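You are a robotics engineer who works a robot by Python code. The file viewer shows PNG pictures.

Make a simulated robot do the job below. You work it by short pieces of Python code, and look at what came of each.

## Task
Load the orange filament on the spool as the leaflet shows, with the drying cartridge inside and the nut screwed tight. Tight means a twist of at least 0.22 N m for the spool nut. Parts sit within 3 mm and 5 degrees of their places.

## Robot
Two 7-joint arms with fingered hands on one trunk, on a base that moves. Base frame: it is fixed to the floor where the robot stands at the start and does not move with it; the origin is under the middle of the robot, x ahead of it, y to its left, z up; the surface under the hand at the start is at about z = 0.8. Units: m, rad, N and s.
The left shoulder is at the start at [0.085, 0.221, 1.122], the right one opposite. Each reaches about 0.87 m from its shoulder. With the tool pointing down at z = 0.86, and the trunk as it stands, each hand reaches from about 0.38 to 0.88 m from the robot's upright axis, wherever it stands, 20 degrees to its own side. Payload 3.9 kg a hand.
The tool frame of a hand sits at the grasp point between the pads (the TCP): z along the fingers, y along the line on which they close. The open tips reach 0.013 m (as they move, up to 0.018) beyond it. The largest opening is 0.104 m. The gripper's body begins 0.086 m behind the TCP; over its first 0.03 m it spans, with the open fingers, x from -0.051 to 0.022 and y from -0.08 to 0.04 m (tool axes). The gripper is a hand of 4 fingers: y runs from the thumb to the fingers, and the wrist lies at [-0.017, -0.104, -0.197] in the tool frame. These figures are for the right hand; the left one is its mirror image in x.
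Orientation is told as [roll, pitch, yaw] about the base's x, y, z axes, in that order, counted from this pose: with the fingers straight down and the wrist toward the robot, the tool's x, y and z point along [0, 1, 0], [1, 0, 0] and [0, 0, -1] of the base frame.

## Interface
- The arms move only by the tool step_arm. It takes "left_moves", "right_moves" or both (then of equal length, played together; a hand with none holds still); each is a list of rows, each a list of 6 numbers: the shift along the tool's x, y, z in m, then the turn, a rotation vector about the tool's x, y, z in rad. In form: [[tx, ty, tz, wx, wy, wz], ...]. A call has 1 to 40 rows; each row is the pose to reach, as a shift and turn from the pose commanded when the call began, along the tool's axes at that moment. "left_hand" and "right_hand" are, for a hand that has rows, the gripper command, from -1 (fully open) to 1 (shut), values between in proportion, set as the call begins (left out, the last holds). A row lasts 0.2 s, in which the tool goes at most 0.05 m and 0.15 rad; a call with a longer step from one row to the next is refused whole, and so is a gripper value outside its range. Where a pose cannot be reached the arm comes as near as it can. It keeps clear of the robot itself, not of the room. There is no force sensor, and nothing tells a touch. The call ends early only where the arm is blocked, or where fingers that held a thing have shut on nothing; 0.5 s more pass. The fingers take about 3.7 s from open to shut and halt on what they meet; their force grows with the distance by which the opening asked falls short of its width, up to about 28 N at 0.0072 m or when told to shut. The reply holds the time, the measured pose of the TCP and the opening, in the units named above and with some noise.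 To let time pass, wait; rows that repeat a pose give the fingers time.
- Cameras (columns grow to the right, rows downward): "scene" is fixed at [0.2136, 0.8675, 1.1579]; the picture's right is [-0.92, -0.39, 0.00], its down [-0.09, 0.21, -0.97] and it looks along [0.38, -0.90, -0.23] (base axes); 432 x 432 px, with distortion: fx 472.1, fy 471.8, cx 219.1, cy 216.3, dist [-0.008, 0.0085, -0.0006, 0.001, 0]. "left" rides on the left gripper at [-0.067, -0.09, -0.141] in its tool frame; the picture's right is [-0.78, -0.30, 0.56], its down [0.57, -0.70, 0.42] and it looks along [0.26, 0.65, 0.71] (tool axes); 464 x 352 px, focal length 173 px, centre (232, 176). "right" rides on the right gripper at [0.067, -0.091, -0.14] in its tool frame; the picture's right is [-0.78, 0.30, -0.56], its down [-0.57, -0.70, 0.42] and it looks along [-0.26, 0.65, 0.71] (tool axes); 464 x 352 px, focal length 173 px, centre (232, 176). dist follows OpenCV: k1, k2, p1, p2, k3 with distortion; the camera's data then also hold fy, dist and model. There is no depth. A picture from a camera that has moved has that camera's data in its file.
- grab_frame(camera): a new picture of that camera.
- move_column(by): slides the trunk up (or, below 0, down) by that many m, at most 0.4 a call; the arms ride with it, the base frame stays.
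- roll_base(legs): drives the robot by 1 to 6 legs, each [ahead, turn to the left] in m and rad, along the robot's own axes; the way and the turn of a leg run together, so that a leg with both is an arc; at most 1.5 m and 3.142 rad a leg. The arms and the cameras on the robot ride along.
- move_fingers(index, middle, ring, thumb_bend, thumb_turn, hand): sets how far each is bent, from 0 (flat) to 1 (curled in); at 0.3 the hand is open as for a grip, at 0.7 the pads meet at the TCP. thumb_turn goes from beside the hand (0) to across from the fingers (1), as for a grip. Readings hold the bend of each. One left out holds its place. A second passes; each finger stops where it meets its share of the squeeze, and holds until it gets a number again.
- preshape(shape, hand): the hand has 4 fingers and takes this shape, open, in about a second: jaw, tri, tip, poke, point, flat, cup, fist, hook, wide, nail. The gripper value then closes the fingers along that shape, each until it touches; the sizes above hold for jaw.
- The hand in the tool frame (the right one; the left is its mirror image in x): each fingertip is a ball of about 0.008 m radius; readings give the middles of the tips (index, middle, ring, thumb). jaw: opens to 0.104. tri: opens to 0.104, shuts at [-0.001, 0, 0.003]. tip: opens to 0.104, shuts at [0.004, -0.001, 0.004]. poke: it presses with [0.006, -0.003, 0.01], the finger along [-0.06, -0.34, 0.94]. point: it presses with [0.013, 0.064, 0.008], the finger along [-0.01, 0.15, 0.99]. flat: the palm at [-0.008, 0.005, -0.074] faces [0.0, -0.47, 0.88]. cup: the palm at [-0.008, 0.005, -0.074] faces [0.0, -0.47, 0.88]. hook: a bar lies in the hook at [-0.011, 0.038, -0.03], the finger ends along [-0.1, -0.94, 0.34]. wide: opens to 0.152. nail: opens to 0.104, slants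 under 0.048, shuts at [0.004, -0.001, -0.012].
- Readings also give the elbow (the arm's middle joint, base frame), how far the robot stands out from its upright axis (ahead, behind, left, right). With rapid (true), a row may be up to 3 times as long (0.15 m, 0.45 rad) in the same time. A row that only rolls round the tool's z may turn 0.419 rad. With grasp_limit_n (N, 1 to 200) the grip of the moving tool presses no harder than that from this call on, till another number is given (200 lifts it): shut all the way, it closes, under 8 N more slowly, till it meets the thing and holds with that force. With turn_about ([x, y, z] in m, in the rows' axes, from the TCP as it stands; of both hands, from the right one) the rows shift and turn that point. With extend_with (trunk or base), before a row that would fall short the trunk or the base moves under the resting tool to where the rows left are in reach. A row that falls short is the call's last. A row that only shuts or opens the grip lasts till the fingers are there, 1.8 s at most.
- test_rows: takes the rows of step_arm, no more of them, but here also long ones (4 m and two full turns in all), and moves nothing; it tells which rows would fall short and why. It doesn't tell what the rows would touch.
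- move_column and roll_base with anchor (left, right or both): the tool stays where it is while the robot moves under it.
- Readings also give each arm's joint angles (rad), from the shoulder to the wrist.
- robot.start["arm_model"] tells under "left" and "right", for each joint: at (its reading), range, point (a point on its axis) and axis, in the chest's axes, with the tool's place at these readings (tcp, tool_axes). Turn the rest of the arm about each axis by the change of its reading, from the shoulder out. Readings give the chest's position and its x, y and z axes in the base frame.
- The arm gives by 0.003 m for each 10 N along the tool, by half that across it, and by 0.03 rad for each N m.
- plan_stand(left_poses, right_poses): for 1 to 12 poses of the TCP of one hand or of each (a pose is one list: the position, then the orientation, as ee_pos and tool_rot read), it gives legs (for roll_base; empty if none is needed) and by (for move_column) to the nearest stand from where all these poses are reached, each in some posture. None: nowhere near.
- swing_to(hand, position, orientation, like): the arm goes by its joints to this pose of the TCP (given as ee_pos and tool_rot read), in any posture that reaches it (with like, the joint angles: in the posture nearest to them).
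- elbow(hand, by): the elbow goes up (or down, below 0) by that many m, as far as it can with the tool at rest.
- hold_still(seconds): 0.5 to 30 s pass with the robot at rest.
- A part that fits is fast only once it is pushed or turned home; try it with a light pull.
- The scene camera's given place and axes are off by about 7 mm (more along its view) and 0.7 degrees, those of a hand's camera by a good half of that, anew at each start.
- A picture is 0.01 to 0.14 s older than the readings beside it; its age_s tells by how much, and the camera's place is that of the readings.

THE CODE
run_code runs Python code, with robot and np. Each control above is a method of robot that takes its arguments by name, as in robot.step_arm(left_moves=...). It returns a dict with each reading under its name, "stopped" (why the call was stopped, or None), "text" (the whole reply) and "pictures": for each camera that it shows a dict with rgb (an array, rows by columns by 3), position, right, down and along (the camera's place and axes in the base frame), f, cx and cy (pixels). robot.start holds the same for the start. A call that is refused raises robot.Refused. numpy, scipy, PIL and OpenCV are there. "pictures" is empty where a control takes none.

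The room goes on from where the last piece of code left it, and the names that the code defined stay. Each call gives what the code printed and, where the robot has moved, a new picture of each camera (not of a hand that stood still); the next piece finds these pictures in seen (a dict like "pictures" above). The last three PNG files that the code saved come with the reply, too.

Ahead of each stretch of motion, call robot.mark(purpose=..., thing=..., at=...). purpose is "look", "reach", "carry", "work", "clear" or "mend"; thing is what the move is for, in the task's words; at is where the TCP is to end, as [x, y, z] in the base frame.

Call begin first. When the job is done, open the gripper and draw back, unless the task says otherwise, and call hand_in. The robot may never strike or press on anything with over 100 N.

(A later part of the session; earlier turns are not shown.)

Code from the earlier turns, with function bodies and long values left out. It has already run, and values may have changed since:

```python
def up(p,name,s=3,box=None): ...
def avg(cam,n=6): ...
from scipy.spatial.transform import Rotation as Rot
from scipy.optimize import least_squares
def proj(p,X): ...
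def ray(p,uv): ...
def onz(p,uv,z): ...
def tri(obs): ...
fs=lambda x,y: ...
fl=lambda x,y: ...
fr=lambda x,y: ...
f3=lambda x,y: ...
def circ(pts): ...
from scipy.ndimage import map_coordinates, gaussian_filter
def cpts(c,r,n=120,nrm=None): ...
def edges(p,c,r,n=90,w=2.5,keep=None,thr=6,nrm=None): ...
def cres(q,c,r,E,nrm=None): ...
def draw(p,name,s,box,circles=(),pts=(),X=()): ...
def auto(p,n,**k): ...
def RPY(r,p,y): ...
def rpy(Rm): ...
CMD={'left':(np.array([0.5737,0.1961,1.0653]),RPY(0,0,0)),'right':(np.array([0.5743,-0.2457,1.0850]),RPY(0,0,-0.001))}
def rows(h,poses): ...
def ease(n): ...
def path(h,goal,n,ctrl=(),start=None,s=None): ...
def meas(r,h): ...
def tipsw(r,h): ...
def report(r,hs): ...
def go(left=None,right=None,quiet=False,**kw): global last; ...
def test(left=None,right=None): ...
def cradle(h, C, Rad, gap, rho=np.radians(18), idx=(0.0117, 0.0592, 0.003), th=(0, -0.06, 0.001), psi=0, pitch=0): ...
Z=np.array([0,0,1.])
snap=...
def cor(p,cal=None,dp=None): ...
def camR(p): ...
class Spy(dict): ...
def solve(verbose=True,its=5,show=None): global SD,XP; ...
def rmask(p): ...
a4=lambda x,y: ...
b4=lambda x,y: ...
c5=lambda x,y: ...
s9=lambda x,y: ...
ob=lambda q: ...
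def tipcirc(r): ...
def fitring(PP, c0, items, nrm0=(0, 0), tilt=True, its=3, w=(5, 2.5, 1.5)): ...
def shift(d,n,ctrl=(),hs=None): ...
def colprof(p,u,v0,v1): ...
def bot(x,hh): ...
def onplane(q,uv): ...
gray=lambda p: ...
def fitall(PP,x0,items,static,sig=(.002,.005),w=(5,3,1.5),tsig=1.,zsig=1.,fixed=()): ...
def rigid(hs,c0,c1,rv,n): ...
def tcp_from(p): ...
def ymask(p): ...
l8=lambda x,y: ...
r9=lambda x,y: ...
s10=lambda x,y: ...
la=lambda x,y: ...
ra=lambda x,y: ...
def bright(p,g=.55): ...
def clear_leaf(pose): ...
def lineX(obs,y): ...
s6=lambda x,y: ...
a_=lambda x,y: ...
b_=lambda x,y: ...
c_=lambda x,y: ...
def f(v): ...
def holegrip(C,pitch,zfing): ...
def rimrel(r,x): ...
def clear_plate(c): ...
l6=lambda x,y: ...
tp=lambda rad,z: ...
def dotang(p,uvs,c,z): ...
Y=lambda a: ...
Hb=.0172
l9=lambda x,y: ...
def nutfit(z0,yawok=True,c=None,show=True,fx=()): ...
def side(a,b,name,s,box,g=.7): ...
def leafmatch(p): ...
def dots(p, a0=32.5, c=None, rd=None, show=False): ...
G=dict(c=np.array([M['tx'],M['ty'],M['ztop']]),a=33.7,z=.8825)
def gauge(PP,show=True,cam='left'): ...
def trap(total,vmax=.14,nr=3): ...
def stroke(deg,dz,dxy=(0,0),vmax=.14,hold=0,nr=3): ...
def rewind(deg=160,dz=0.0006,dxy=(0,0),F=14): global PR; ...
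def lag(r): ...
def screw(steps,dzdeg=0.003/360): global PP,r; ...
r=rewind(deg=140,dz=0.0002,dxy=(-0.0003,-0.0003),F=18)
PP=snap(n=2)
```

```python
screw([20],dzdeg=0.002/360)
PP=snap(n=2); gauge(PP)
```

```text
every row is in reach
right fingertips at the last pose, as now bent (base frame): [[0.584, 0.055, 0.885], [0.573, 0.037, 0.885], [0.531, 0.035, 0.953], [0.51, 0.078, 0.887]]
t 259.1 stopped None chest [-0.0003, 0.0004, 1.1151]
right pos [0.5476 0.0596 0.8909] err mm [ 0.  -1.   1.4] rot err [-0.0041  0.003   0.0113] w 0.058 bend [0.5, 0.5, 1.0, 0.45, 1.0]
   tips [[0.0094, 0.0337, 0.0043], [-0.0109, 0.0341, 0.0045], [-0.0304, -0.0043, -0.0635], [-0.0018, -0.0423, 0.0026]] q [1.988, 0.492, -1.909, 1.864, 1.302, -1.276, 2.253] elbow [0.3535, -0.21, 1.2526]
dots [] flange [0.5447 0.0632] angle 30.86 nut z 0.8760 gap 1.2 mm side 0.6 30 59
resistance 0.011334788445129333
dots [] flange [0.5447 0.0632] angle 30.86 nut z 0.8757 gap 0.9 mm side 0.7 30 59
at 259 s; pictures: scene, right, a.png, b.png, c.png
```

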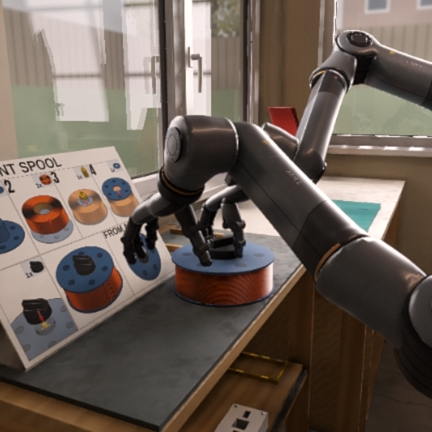

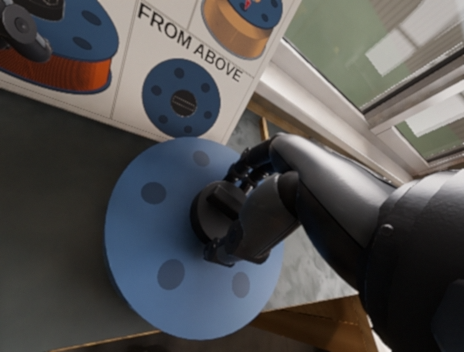

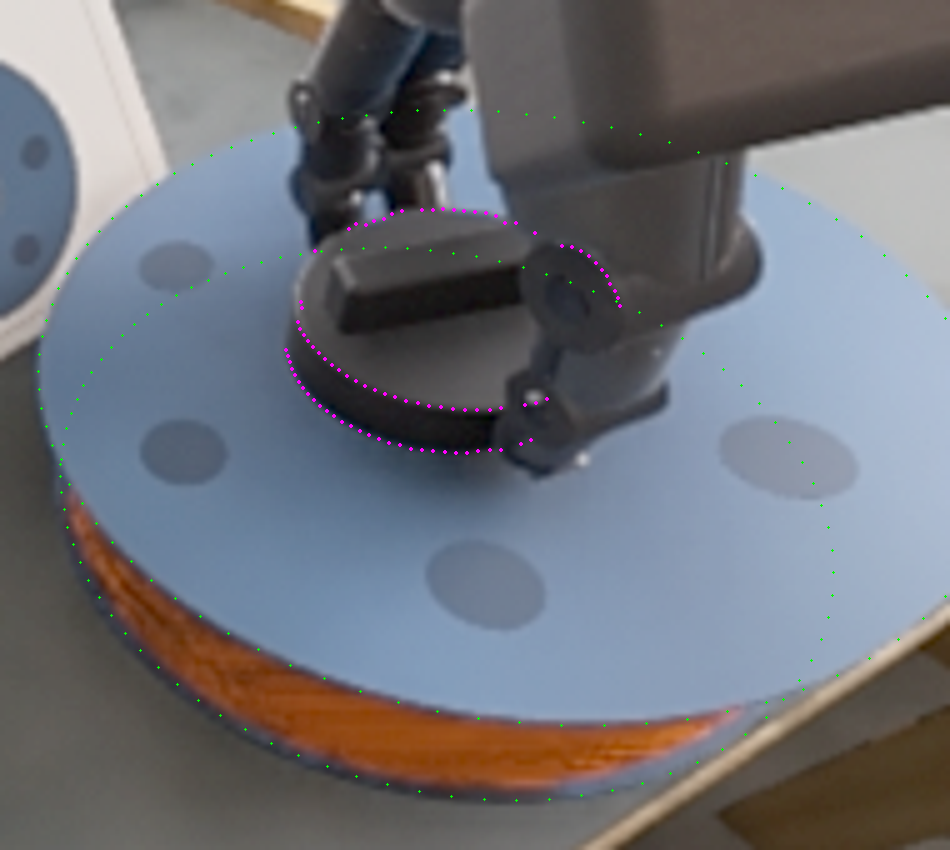

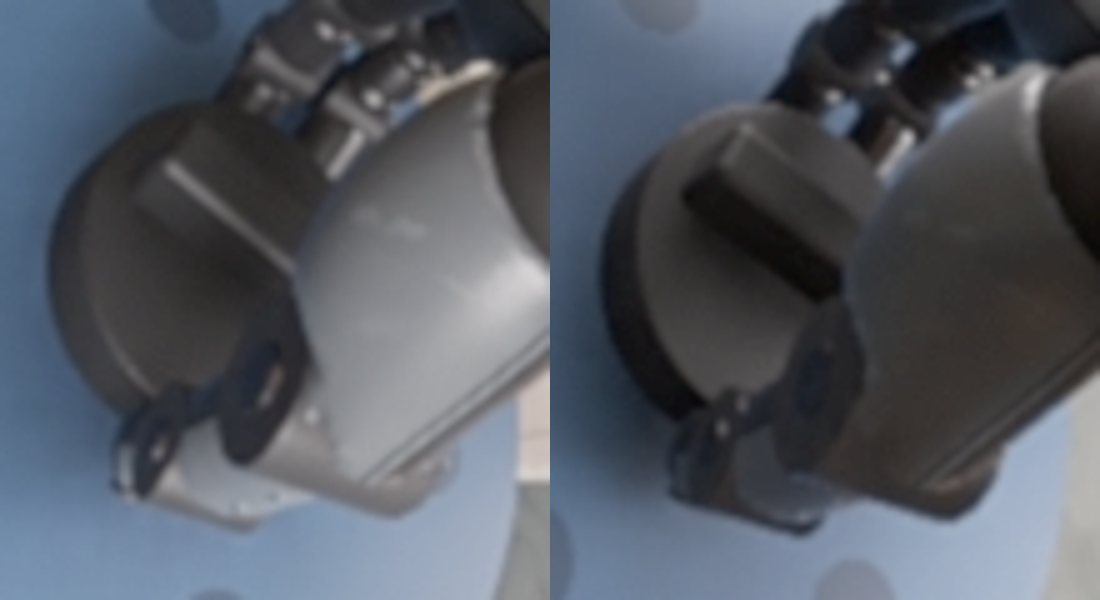

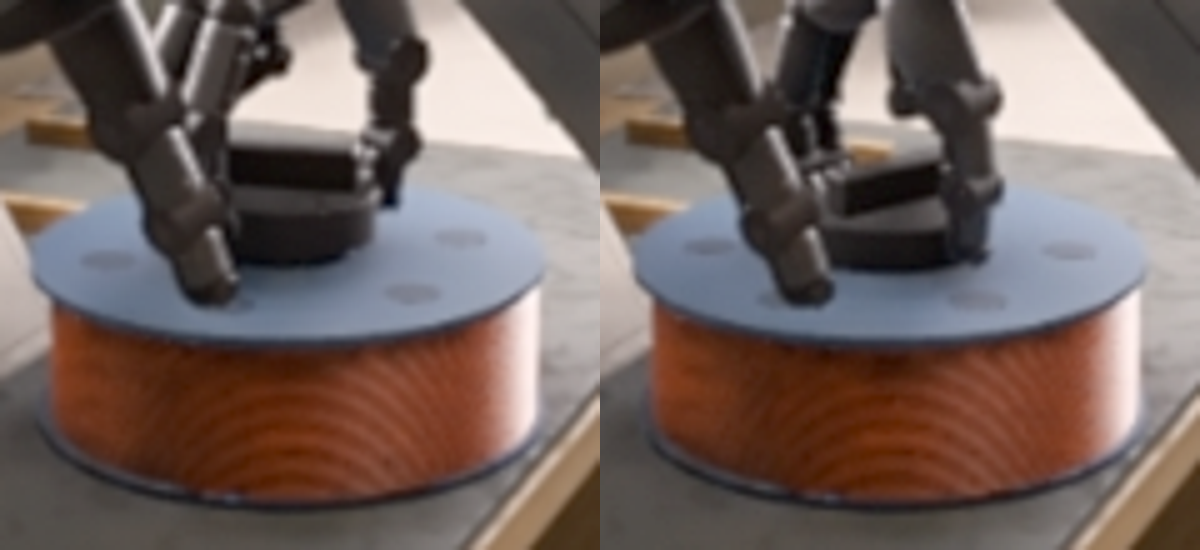

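```python
G['a']=18.5; G['z']=.8742; gauge(PP,False)
def wing(PP,a0,cam='left',show=None,rng=(-.024,.024)):
    p=PP[cam]; q=cor(p); im=gaussian_filter(p['rgb'].astype(float).mean(2),.5)
    c=G['c'].copy()+np.array([-.0009,-.0004,0]); c[2]=0.8742+Hb; a=np.radians(a0); off=None
    for w in (3,1.5,1.2):
        u=np.array([np.cos(a),np.sin(a),0]); nrm=np.cross(Z,u); nrm*=np.sign(nrm@(q['position']-c))
        if off is None: off=.006
        T=np.linspace(*rng,25); uv=proj(q,c+nrm*off+T[:,None]*u); t=uv[-1]-uv[0]; t/=np.linalg.norm(t); nn=np.array([-t[1],t[0]]); s=np.arange(-w,w+.01,.1); E=[]
        for x in uv:
            f=lambda s:map_coordinates(im,((x+s[:,None]*nn)-.5).T[::-1],order=1)
            g=abs(f(s+.7)-f(s-.7)); j=g.argmax(); m=abs(s-s[j])<1.05; ww=np.clip(g[m]-.6*g[j],0,None); E.append(x+(s[m]*ww).sum()/ww.sum()*nn)
        X=np.array([onz(q,e,c[2]) for e in E])-c
        sres=least_squares(lambda v:(X@nrm-v[0]-v[1]*(X@u))*1000,[off,0],loss='cauchy',f_scale=.2,x_scale=[.001,.03])
        sg=np.sign(np.cross(u,nrm)[2]); off=sres.x[0]; a+=sg*np.arctan(sres.x[1])
    print('wing %.2f off %.4f rms %.2f; relative to dots %.2f'%(np.degrees(a),off,np.median(abs(sres.fun)),np.degrees(a)-G['a']))
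    if show: draw(bright(p,.6),show,10,(315,110,415,190),pts=[E])
    return np.degrees(a)
wa=wing(PP,62,show='a.png',rng=(-.006,.025))
P3=PP
```

```text
dots [0, 1, 2, 3] flange [0.5455 0.062 ] angle 19.49 nut z 0.8736 gap -1.2 mm side 0.6 29 47
wing 62.32 off 0.0045 rms 0.13; relative to dots 42.84
at 259 s; pictures: a.png
```

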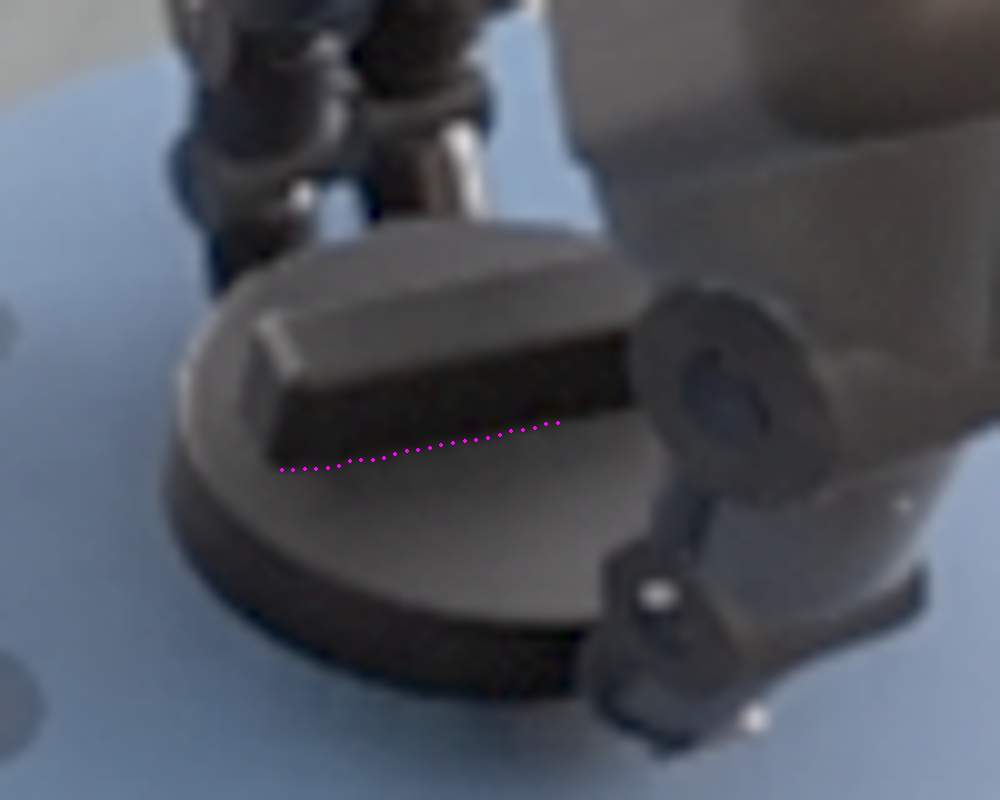

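```python
NT=np.array([0.0005,-0.0035,0])
p0,Q0=CMD['right']; a=path('right',(p0-Z*.0027,Q0),4); sv=CMD['right']; CMD['right']=a[-1]
b=stroke(-7,0,vmax=.04,nr=1)['right']; CMD['right']=sv
robot.mark(purpose='work',thing='spool nut',at=list(map(float,b[-1][0])))
r=go(right=a+b,right_hand=1,grasp_limit_n=26)
PP=snap(n=3); gauge(PP); wing(PP,wa-6,rng=(-.002,.025)); print(lag(r))
```

```text
t 261.5 stopped None chest [0.0003, 0.0001, 1.1153]
right pos [0.5467 0.0606 0.8891] err mm [-0.6  0.3  2.3] rot err [-0.0018 -0.0048  0.0155] w 0.0577 bend [0.5, 0.51, 1.0, 0.46, 1.0]
   tips [[0.0101, 0.0333, 0.0028], [-0.0103, 0.0334, 0.0043], [-0.0304, -0.0043, -0.0635], [-0.0018, -0.0423, 0.0026]] q [1.993, 0.449, -1.904, 1.82, 1.367, -1.326, 2.334] elbow [0.3598, -0.1962, 1.2525]
dots [3] flange [0.5455 0.062 ] angle 19.49 nut z 0.8757 gap 0.9 mm side 1.1 26 39
wing 56.18 off 0.0125 rms 0.34; relative to dots 36.69
0.015507827042963954
at 262 s; pictures: scene, right, a.png, b.png, c.png
```

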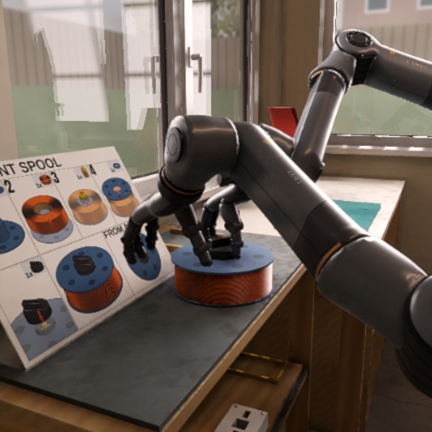

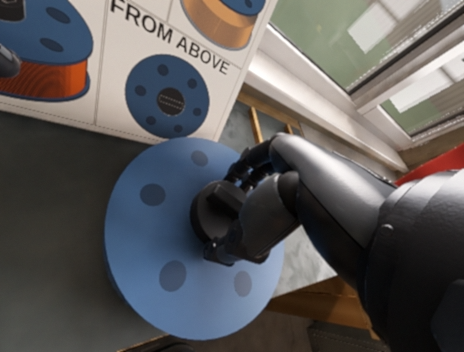

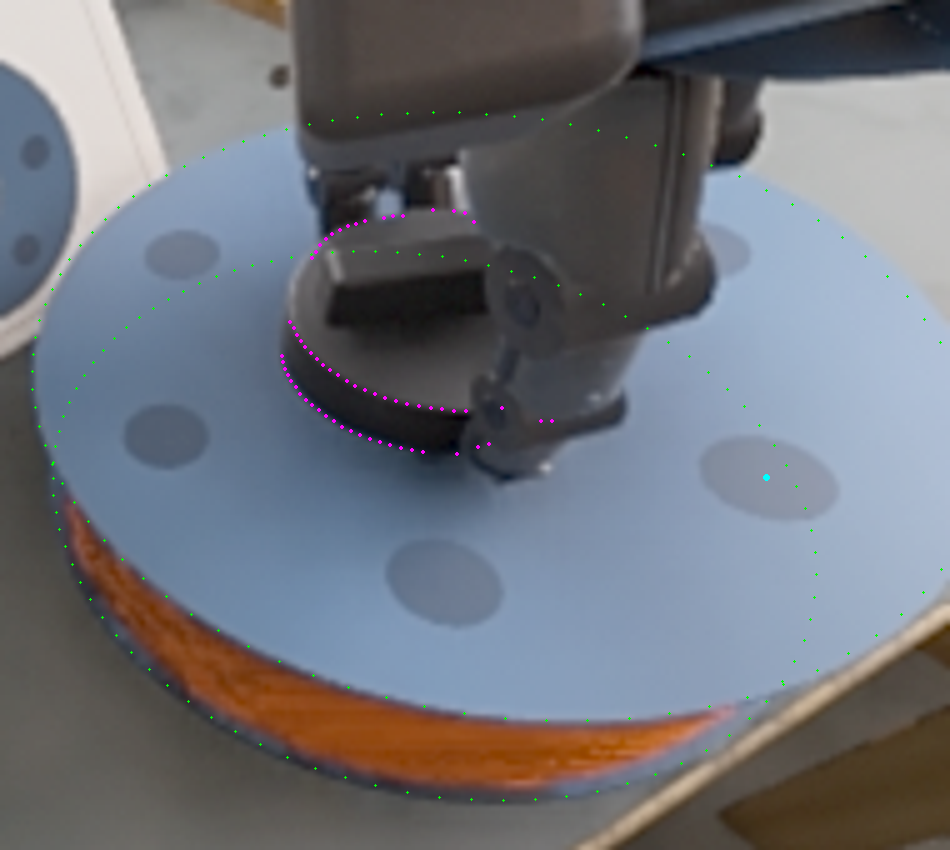

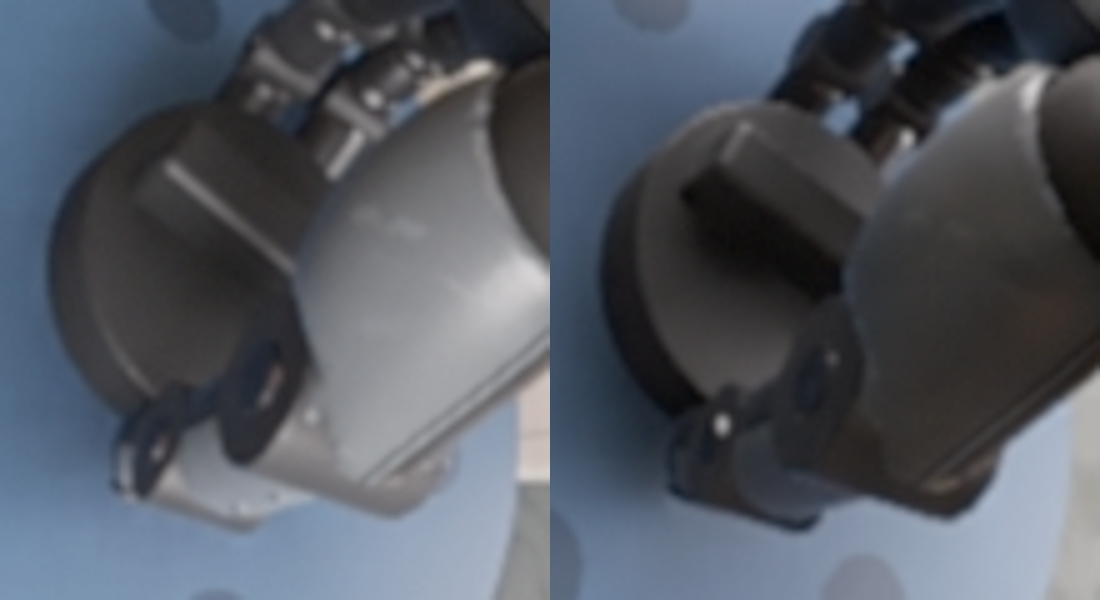

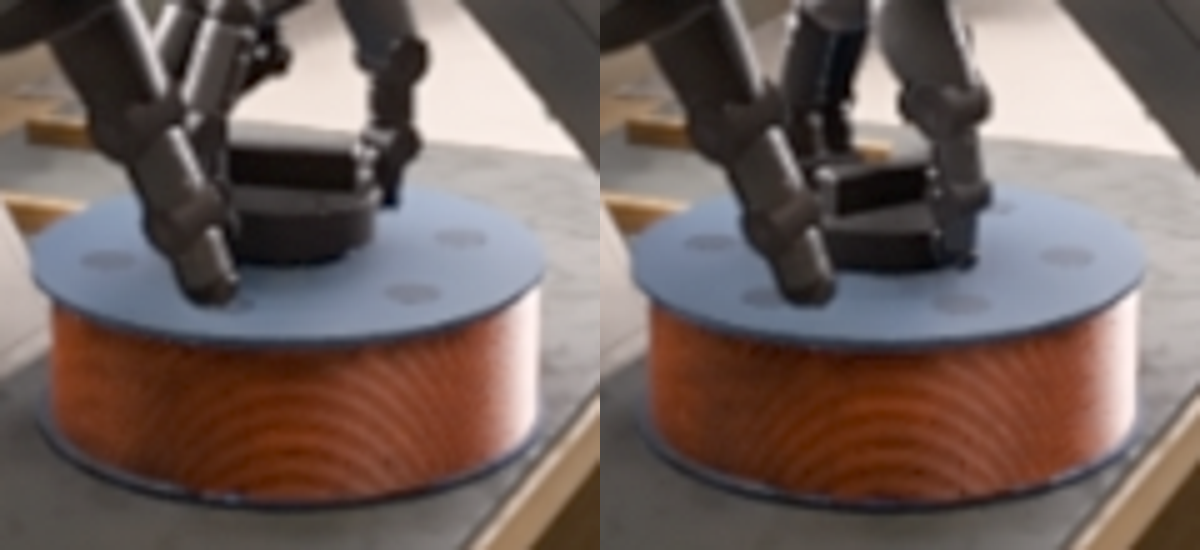

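```python
G['a']=13; G['z']=.874; gauge(PP,False); P4=PP
QL=Rot.from_rotvec([np.radians(-15),0,0]).as_matrix()@Y(-80)
tm=np.array([0.0109,0.0592,0.0032]); goal=np.array([0.564,0.139,0.8785])-QL@tm
for t in last['left_fingertips']: 
    w=goal+QL@np.array(t); print(w,np.hypot(*(w-G['c'])[:2]))
L=path('left',(goal+Z*.016,QL),14,ctrl=[goal+Z*.045]); L+=path('left',(goal,QL),6,start=L[-1])
Rr=path('right',(CMD['right'][0]+Z*.0012,CMD['right'][1]),20)
t_=test(left=L,right=Rr)
if 'every row is in reach' in t_['text']:
    robot.mark(purpose='reach',thing='spool',at=list(map(float,goal)))
    r=go(left=L,right=Rr)
    PP=snap(n=3); up(bright(PP['left'],.7),'a.png',2.5); up(bright(PP['right'],.7),'b.png',2.5); up(bright(PP['scene'],.7),'c.png',4,(100,110,340,340))
```

```text
dots [0, 1, 2, 3] flange [0.5452 0.0603] angle 14.30 nut z 0.8738 gap -1.0 mm side 0.1 27 31
[0.5417 0.1355 0.8794] 0.0752959967892425
[0.564  0.139  0.8785] 0.08093686584500419
[0.5879 0.1424 0.8802] 0.09257795676207368
[0.5323 0.2509 0.8507] 0.1910187877828869
every row is in reach
left fingertips at the last pose, as now bent (base frame): [[0.541, 0.136, 0.88], [0.564, 0.138, 0.878], [0.588, 0.143, 0.88], [0.532, 0.251, 0.851]]
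right fingertips at the last pose, as now bent (base frame): [[0.582, 0.051, 0.885], [0.57, 0.033, 0.884], [0.528, 0.037, 0.952], [0.512, 0.082, 0.885]]
t 267.7 stopped None chest [-0.0014, 0.0002, 1.1143]
left pos [0.5429 0.1949 0.8703] err mm [-0.1  0.6  3.3] rot err [-0.0041 -0.0071  0.0029] w 0.0963 bend [0.3, 0.29, 0.3, 0.36, 0.98]
   tips [[-0.0117, 0.0589, 0.0032], [0.0109, 0.0614, 0.0043], [0.0349, 0.0605, 0.0007], [-0.0003, -0.0598, 0.0011]] q [0.41, 0.826, -0.154, 1.798, 1.689, -1.429, -0.85] elbow [0.2065, 0.4214, 0.9499]
right pos [0.5464 0.0605 0.8894] err mm [-0.9  0.2  1.4] rot err [-0.0004 -0.0045  0.0065] w 0.0575 bend [0.5, 0.51, 1.0, 0.46, 0.99]
   tips [[0.01, 0.0339, 0.0043], [-0.0103, 0.0334, 0.0043], [-0.0304, -0.0043, -0.0635], [-0.0002, -0.0423, 0.0026]] q [1.991, 0.445, -1.902, 1.812, 1.374, -1.332, 2.335] elbow [0.3601, -0.1944, 1.2538]
at 268 s; pictures: scene, left, a.png, b.png, c.png
```

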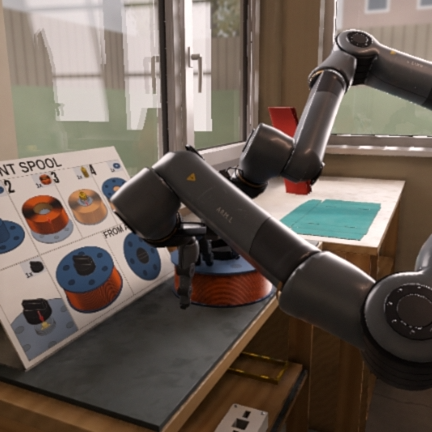

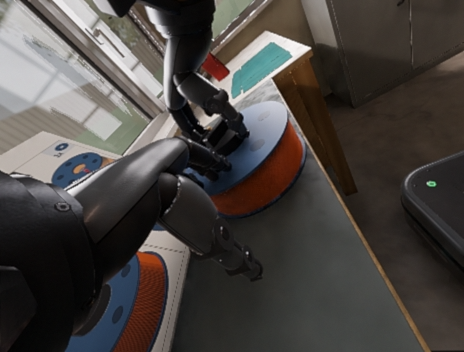

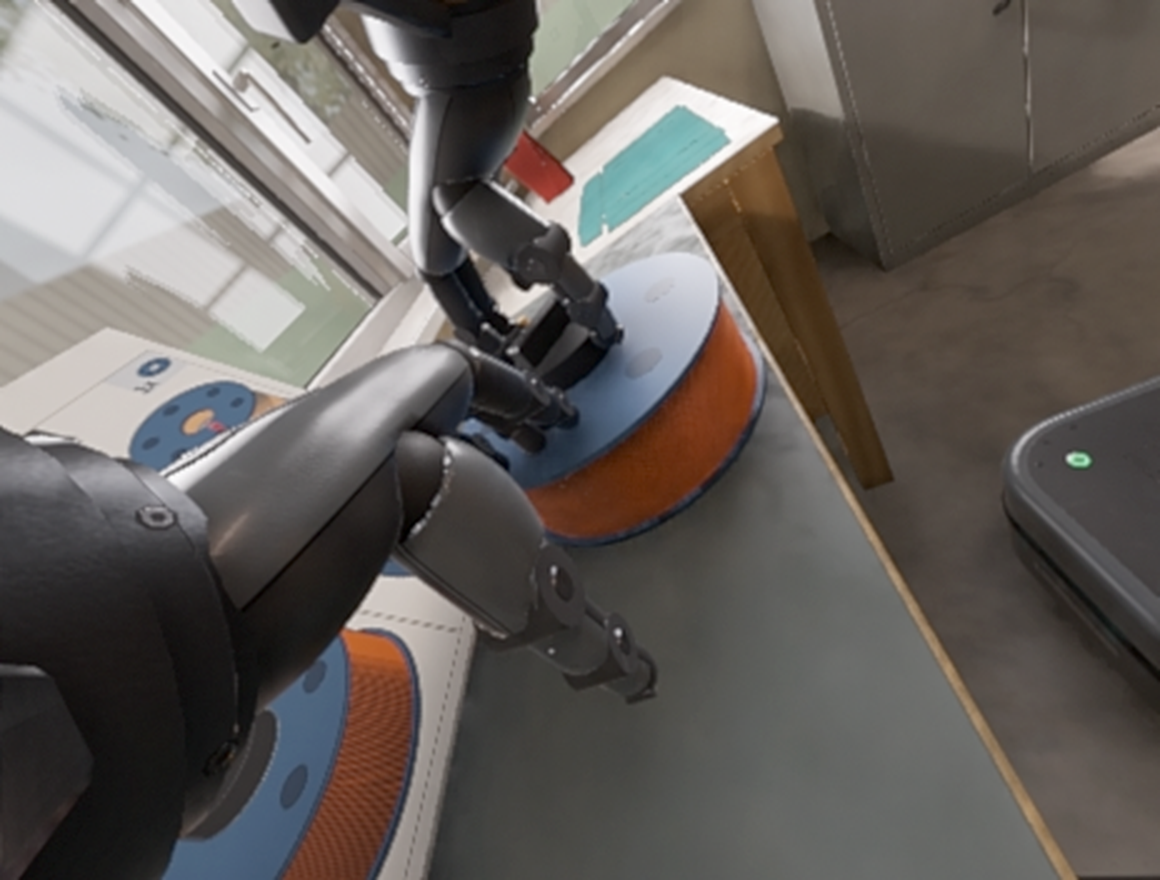

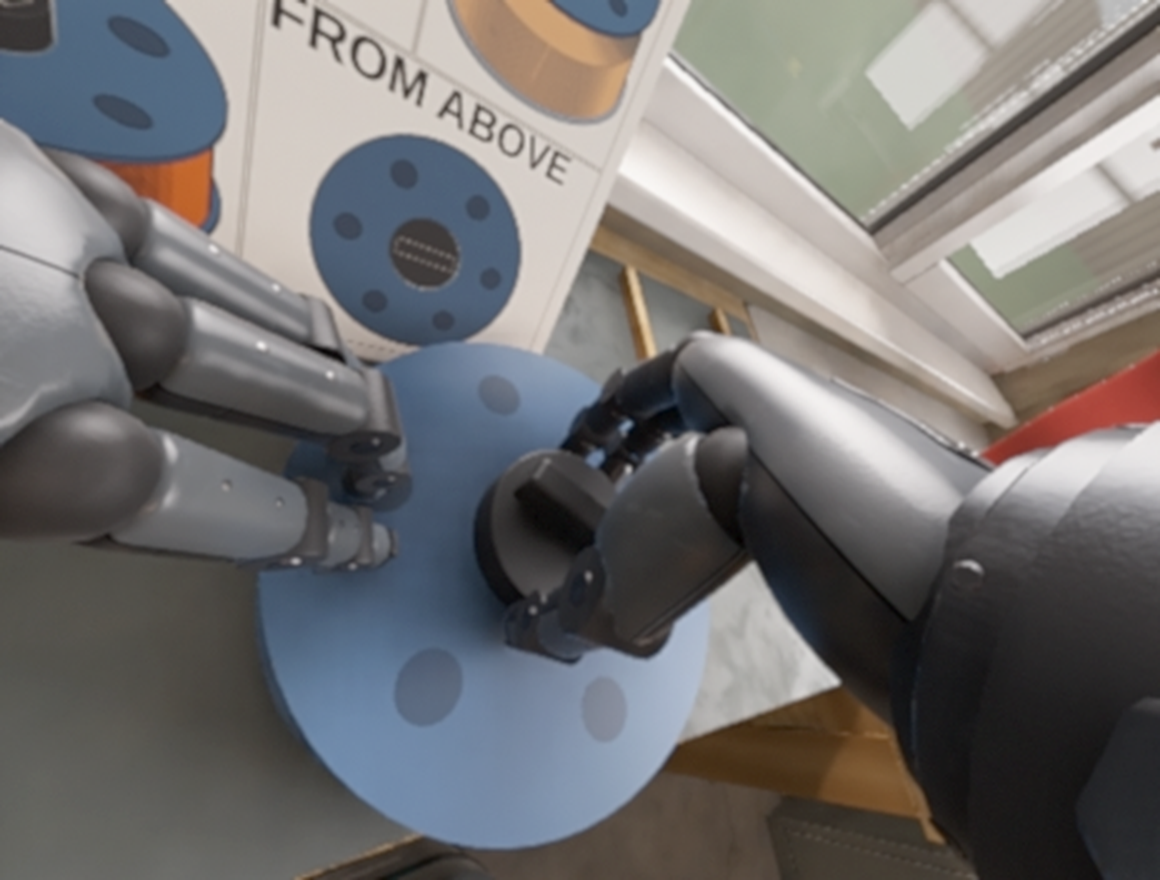

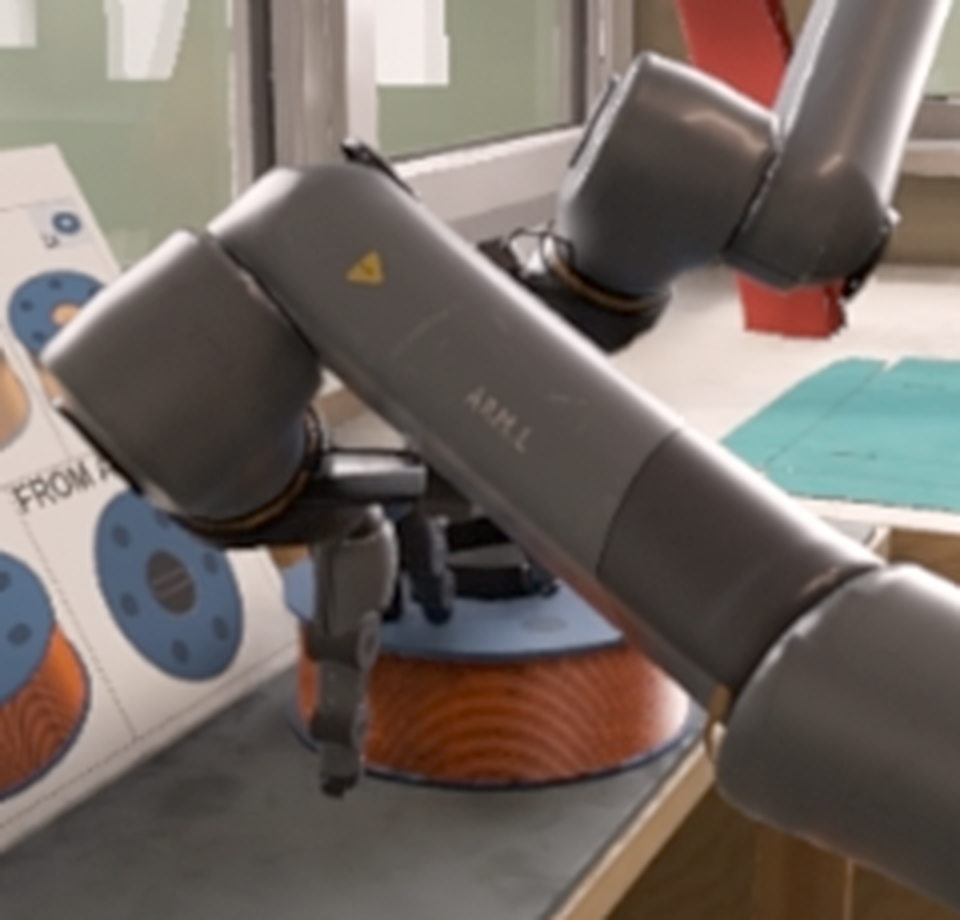

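```python
P5=PP
def dang(p):
    D=dots(p,G['a'],G['c'],rd=.0105); return {k:round(float(np.degrees(np.arctan2(*(X-G['c'])[1::-1]))%60),2) for k,X,rr in D}
print(dang(P5['left']),dang(P5['right']))
d=stroke(-5,0,vmax=.025,nr=1)
robot.mark(purpose='work',thing='spool nut',at=list(map(float,d['right'][-1][0])))
r=go(**d); print('lag',lag(r)); report(r,['left'])
PP=snap(n=3); print(dang(PP['left']),dang(PP['right']))
side(P5['right'],PP['right'],'a.png',3,(90,130,310,345)); side(P5['left'],PP['left'],'b.png',5,(180,90,315,225)); side(P5['right'],PP['right'],'c.png',7,(180,160,270,280),g=.5)
```

```text
{2: 11.76, 3: 10.61} {0: 16.95}
t 269.1 stopped None chest [-0.0006, 0.0002, 1.1151]
right pos [0.5466 0.061  0.8894] err mm [-0.5  1.   1.4] rot err [-0.0024 -0.0032  0.0178] w 0.0575 bend [0.5, 0.5, 1.0, 0.46, 1.0]
   tips [[0.01, 0.0339, 0.0043], [-0.0103, 0.0334, 0.0043], [-0.0304, -0.0043, -0.0635], [-0.0012, -0.0423, 0.0033]] q [1.988, 0.421, -1.888, 1.78, 1.414, -1.375, 2.377] elbow [0.3583, -0.1865, 1.2481]
lag 0.017771799541881555
t 269.1 stopped None chest [-0.0006, 0.0002, 1.1151]
left pos [0.5441 0.1943 0.8702] err mm [ 1.1 -0.   3.2] rot err [-0.0075 -0.0107  0.0017] w 0.0963 bend [0.3, 0.29, 0.3, 0.36, 0.98]
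   tips [[-0.0117, 0.0589, 0.0032], [0.0115, 0.0607, 0.0031], [0.0349, 0.0605, 0.0007], [-0.0003, -0.0598, 0.0011]] q [0.41, 0.826, -0.154, 1.798, 1.689, -1.426, -0.85] elbow [0.2065, 0.4214, 0.9499]
{2: 9.92, 3: 7.61} {0: 14.37}
at 269 s; pictures: scene, right, a.png, b.png, c.png
```

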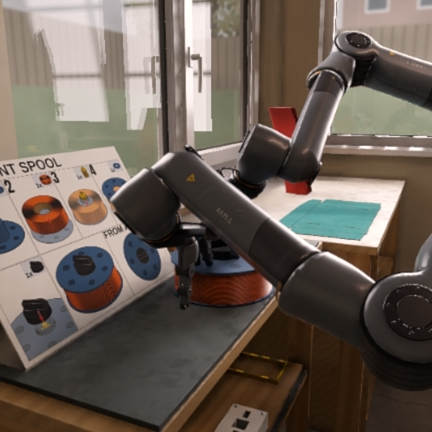

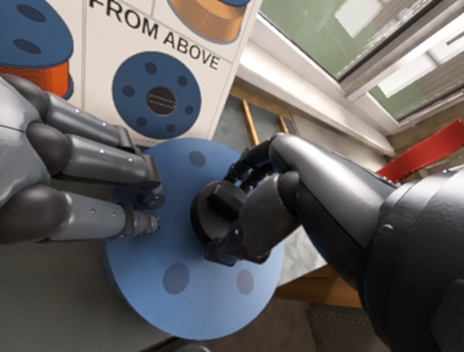

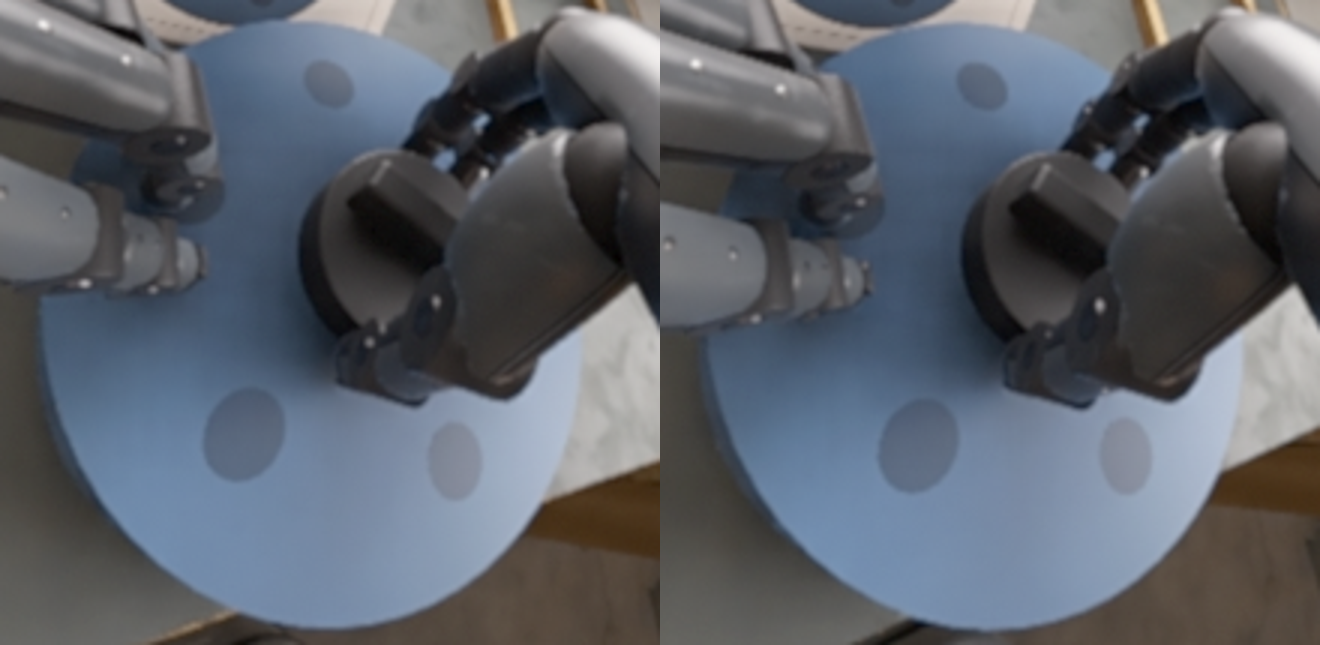

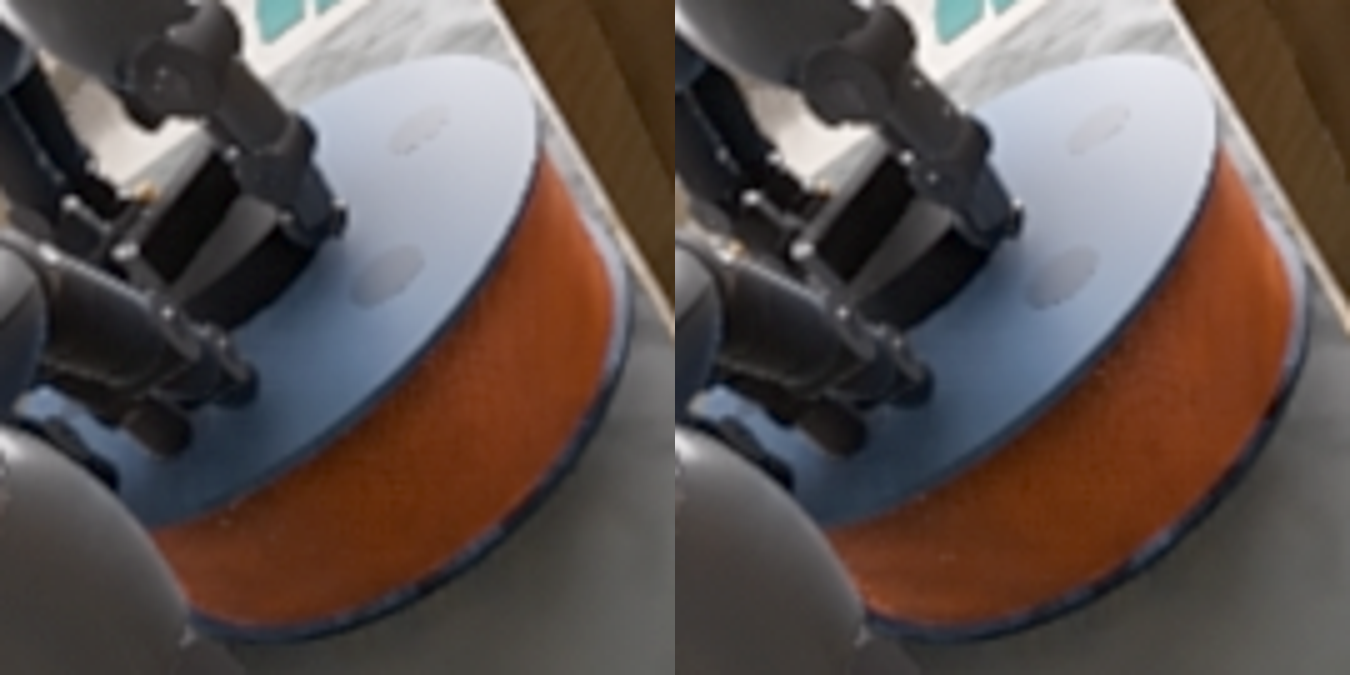

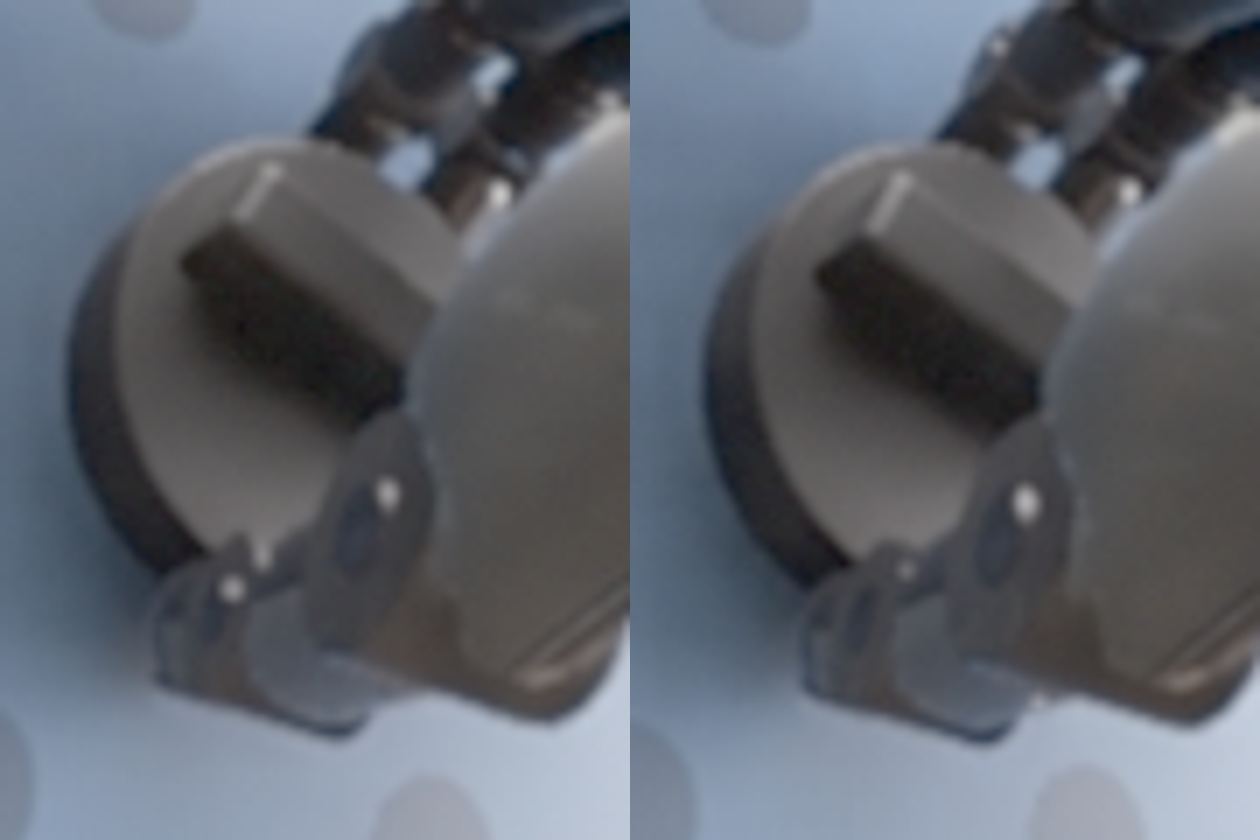

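```python
pr,Qr=CMD['right']; pl,Ql=CMD['left']
gr=np.array([0.54,-0.13,1.0]); gl=np.array([0.545,0.27,0.96])
Rr=[CMD['right']]*4+path('right',(gr,Y(20)),18,ctrl=[pr+Z*.09,pr+Z*.12])
L=[CMD['left']]*5+path('left',(gl,Rot.from_rotvec([np.radians(-15),0,0]).as_matrix()@Y(-30)),17,ctrl=[pl+np.array([0,0.012,.06])])
t_=test(left=L,right=Rr)
if 'every row is in reach' in t_['text']:
    robot.mark(purpose='clear',thing='spool nut',at=list(map(float,gr)))
    r=go(left=L,right=Rr,right_hand=-1)
    PP=snap(n=4); up(bright(PP['left'],.7),'a.png',2.5); up(bright(PP['right'],.7),'b.png',2.5); up(bright(PP['scene'],.7),'c.png',4,(100,110,340,340))
```

```text
every row is in reach
left fingertips at the last pose, as now bent (base frame): [[0.59, 0.231, 0.968], [0.602, 0.249, 0.961], [0.614, 0.27, 0.959], [0.493, 0.299, 0.951]]
right fingertips at the last pose, as now bent (base frame): [[0.569, -0.109, 0.996], [0.575, -0.129, 0.996], [0.547, -0.16, 1.064], [0.501, -0.145, 0.997]]
t 277.8 stopped None chest [0.0011, 0.0013, 1.1162]
left pos [0.5453 0.2698 0.9605] err mm [ 0.3 -0.2  0.5] rot err [ 0.0003 -0.0016  0.0009] w 0.0959 bend [0.3, 0.3, 0.3, 0.36, 0.98]
   tips [[-0.0117, 0.0589, 0.0032], [0.0109, 0.0595, 0.0037], [0.0349, 0.0605, 0.0007], [-0.0003, -0.0598, 0.0011]] q [0.241, 1.035, 0.068, 2.091, 1.396, -1.292, 0.124] elbow [0.1551, 0.4692, 0.9843]
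right pos [ 0.5404 -0.1321  0.9999] err mm [ 0.4 -2.1 -0.1] rot err [-0.0009 -0.0003 -0.0001] w 0.1024 bend [0.33, 0.3, 0.95, 0.29, 0.97]
   tips [[0.0127, 0.0554, 0.0037], [-0.0118, 0.0603, 0.004], [-0.0301, -0.0062, -0.0539], [-0.0003, -0.06, 0.0011]] q [2.042, 1.459, -1.948, 2.307, 1.297, -0.805, 1.052] elbow [0.2218, -0.4413, 1.2706]
at 278 s; pictures: scene, right, left, a.png, b.png, c.png
```

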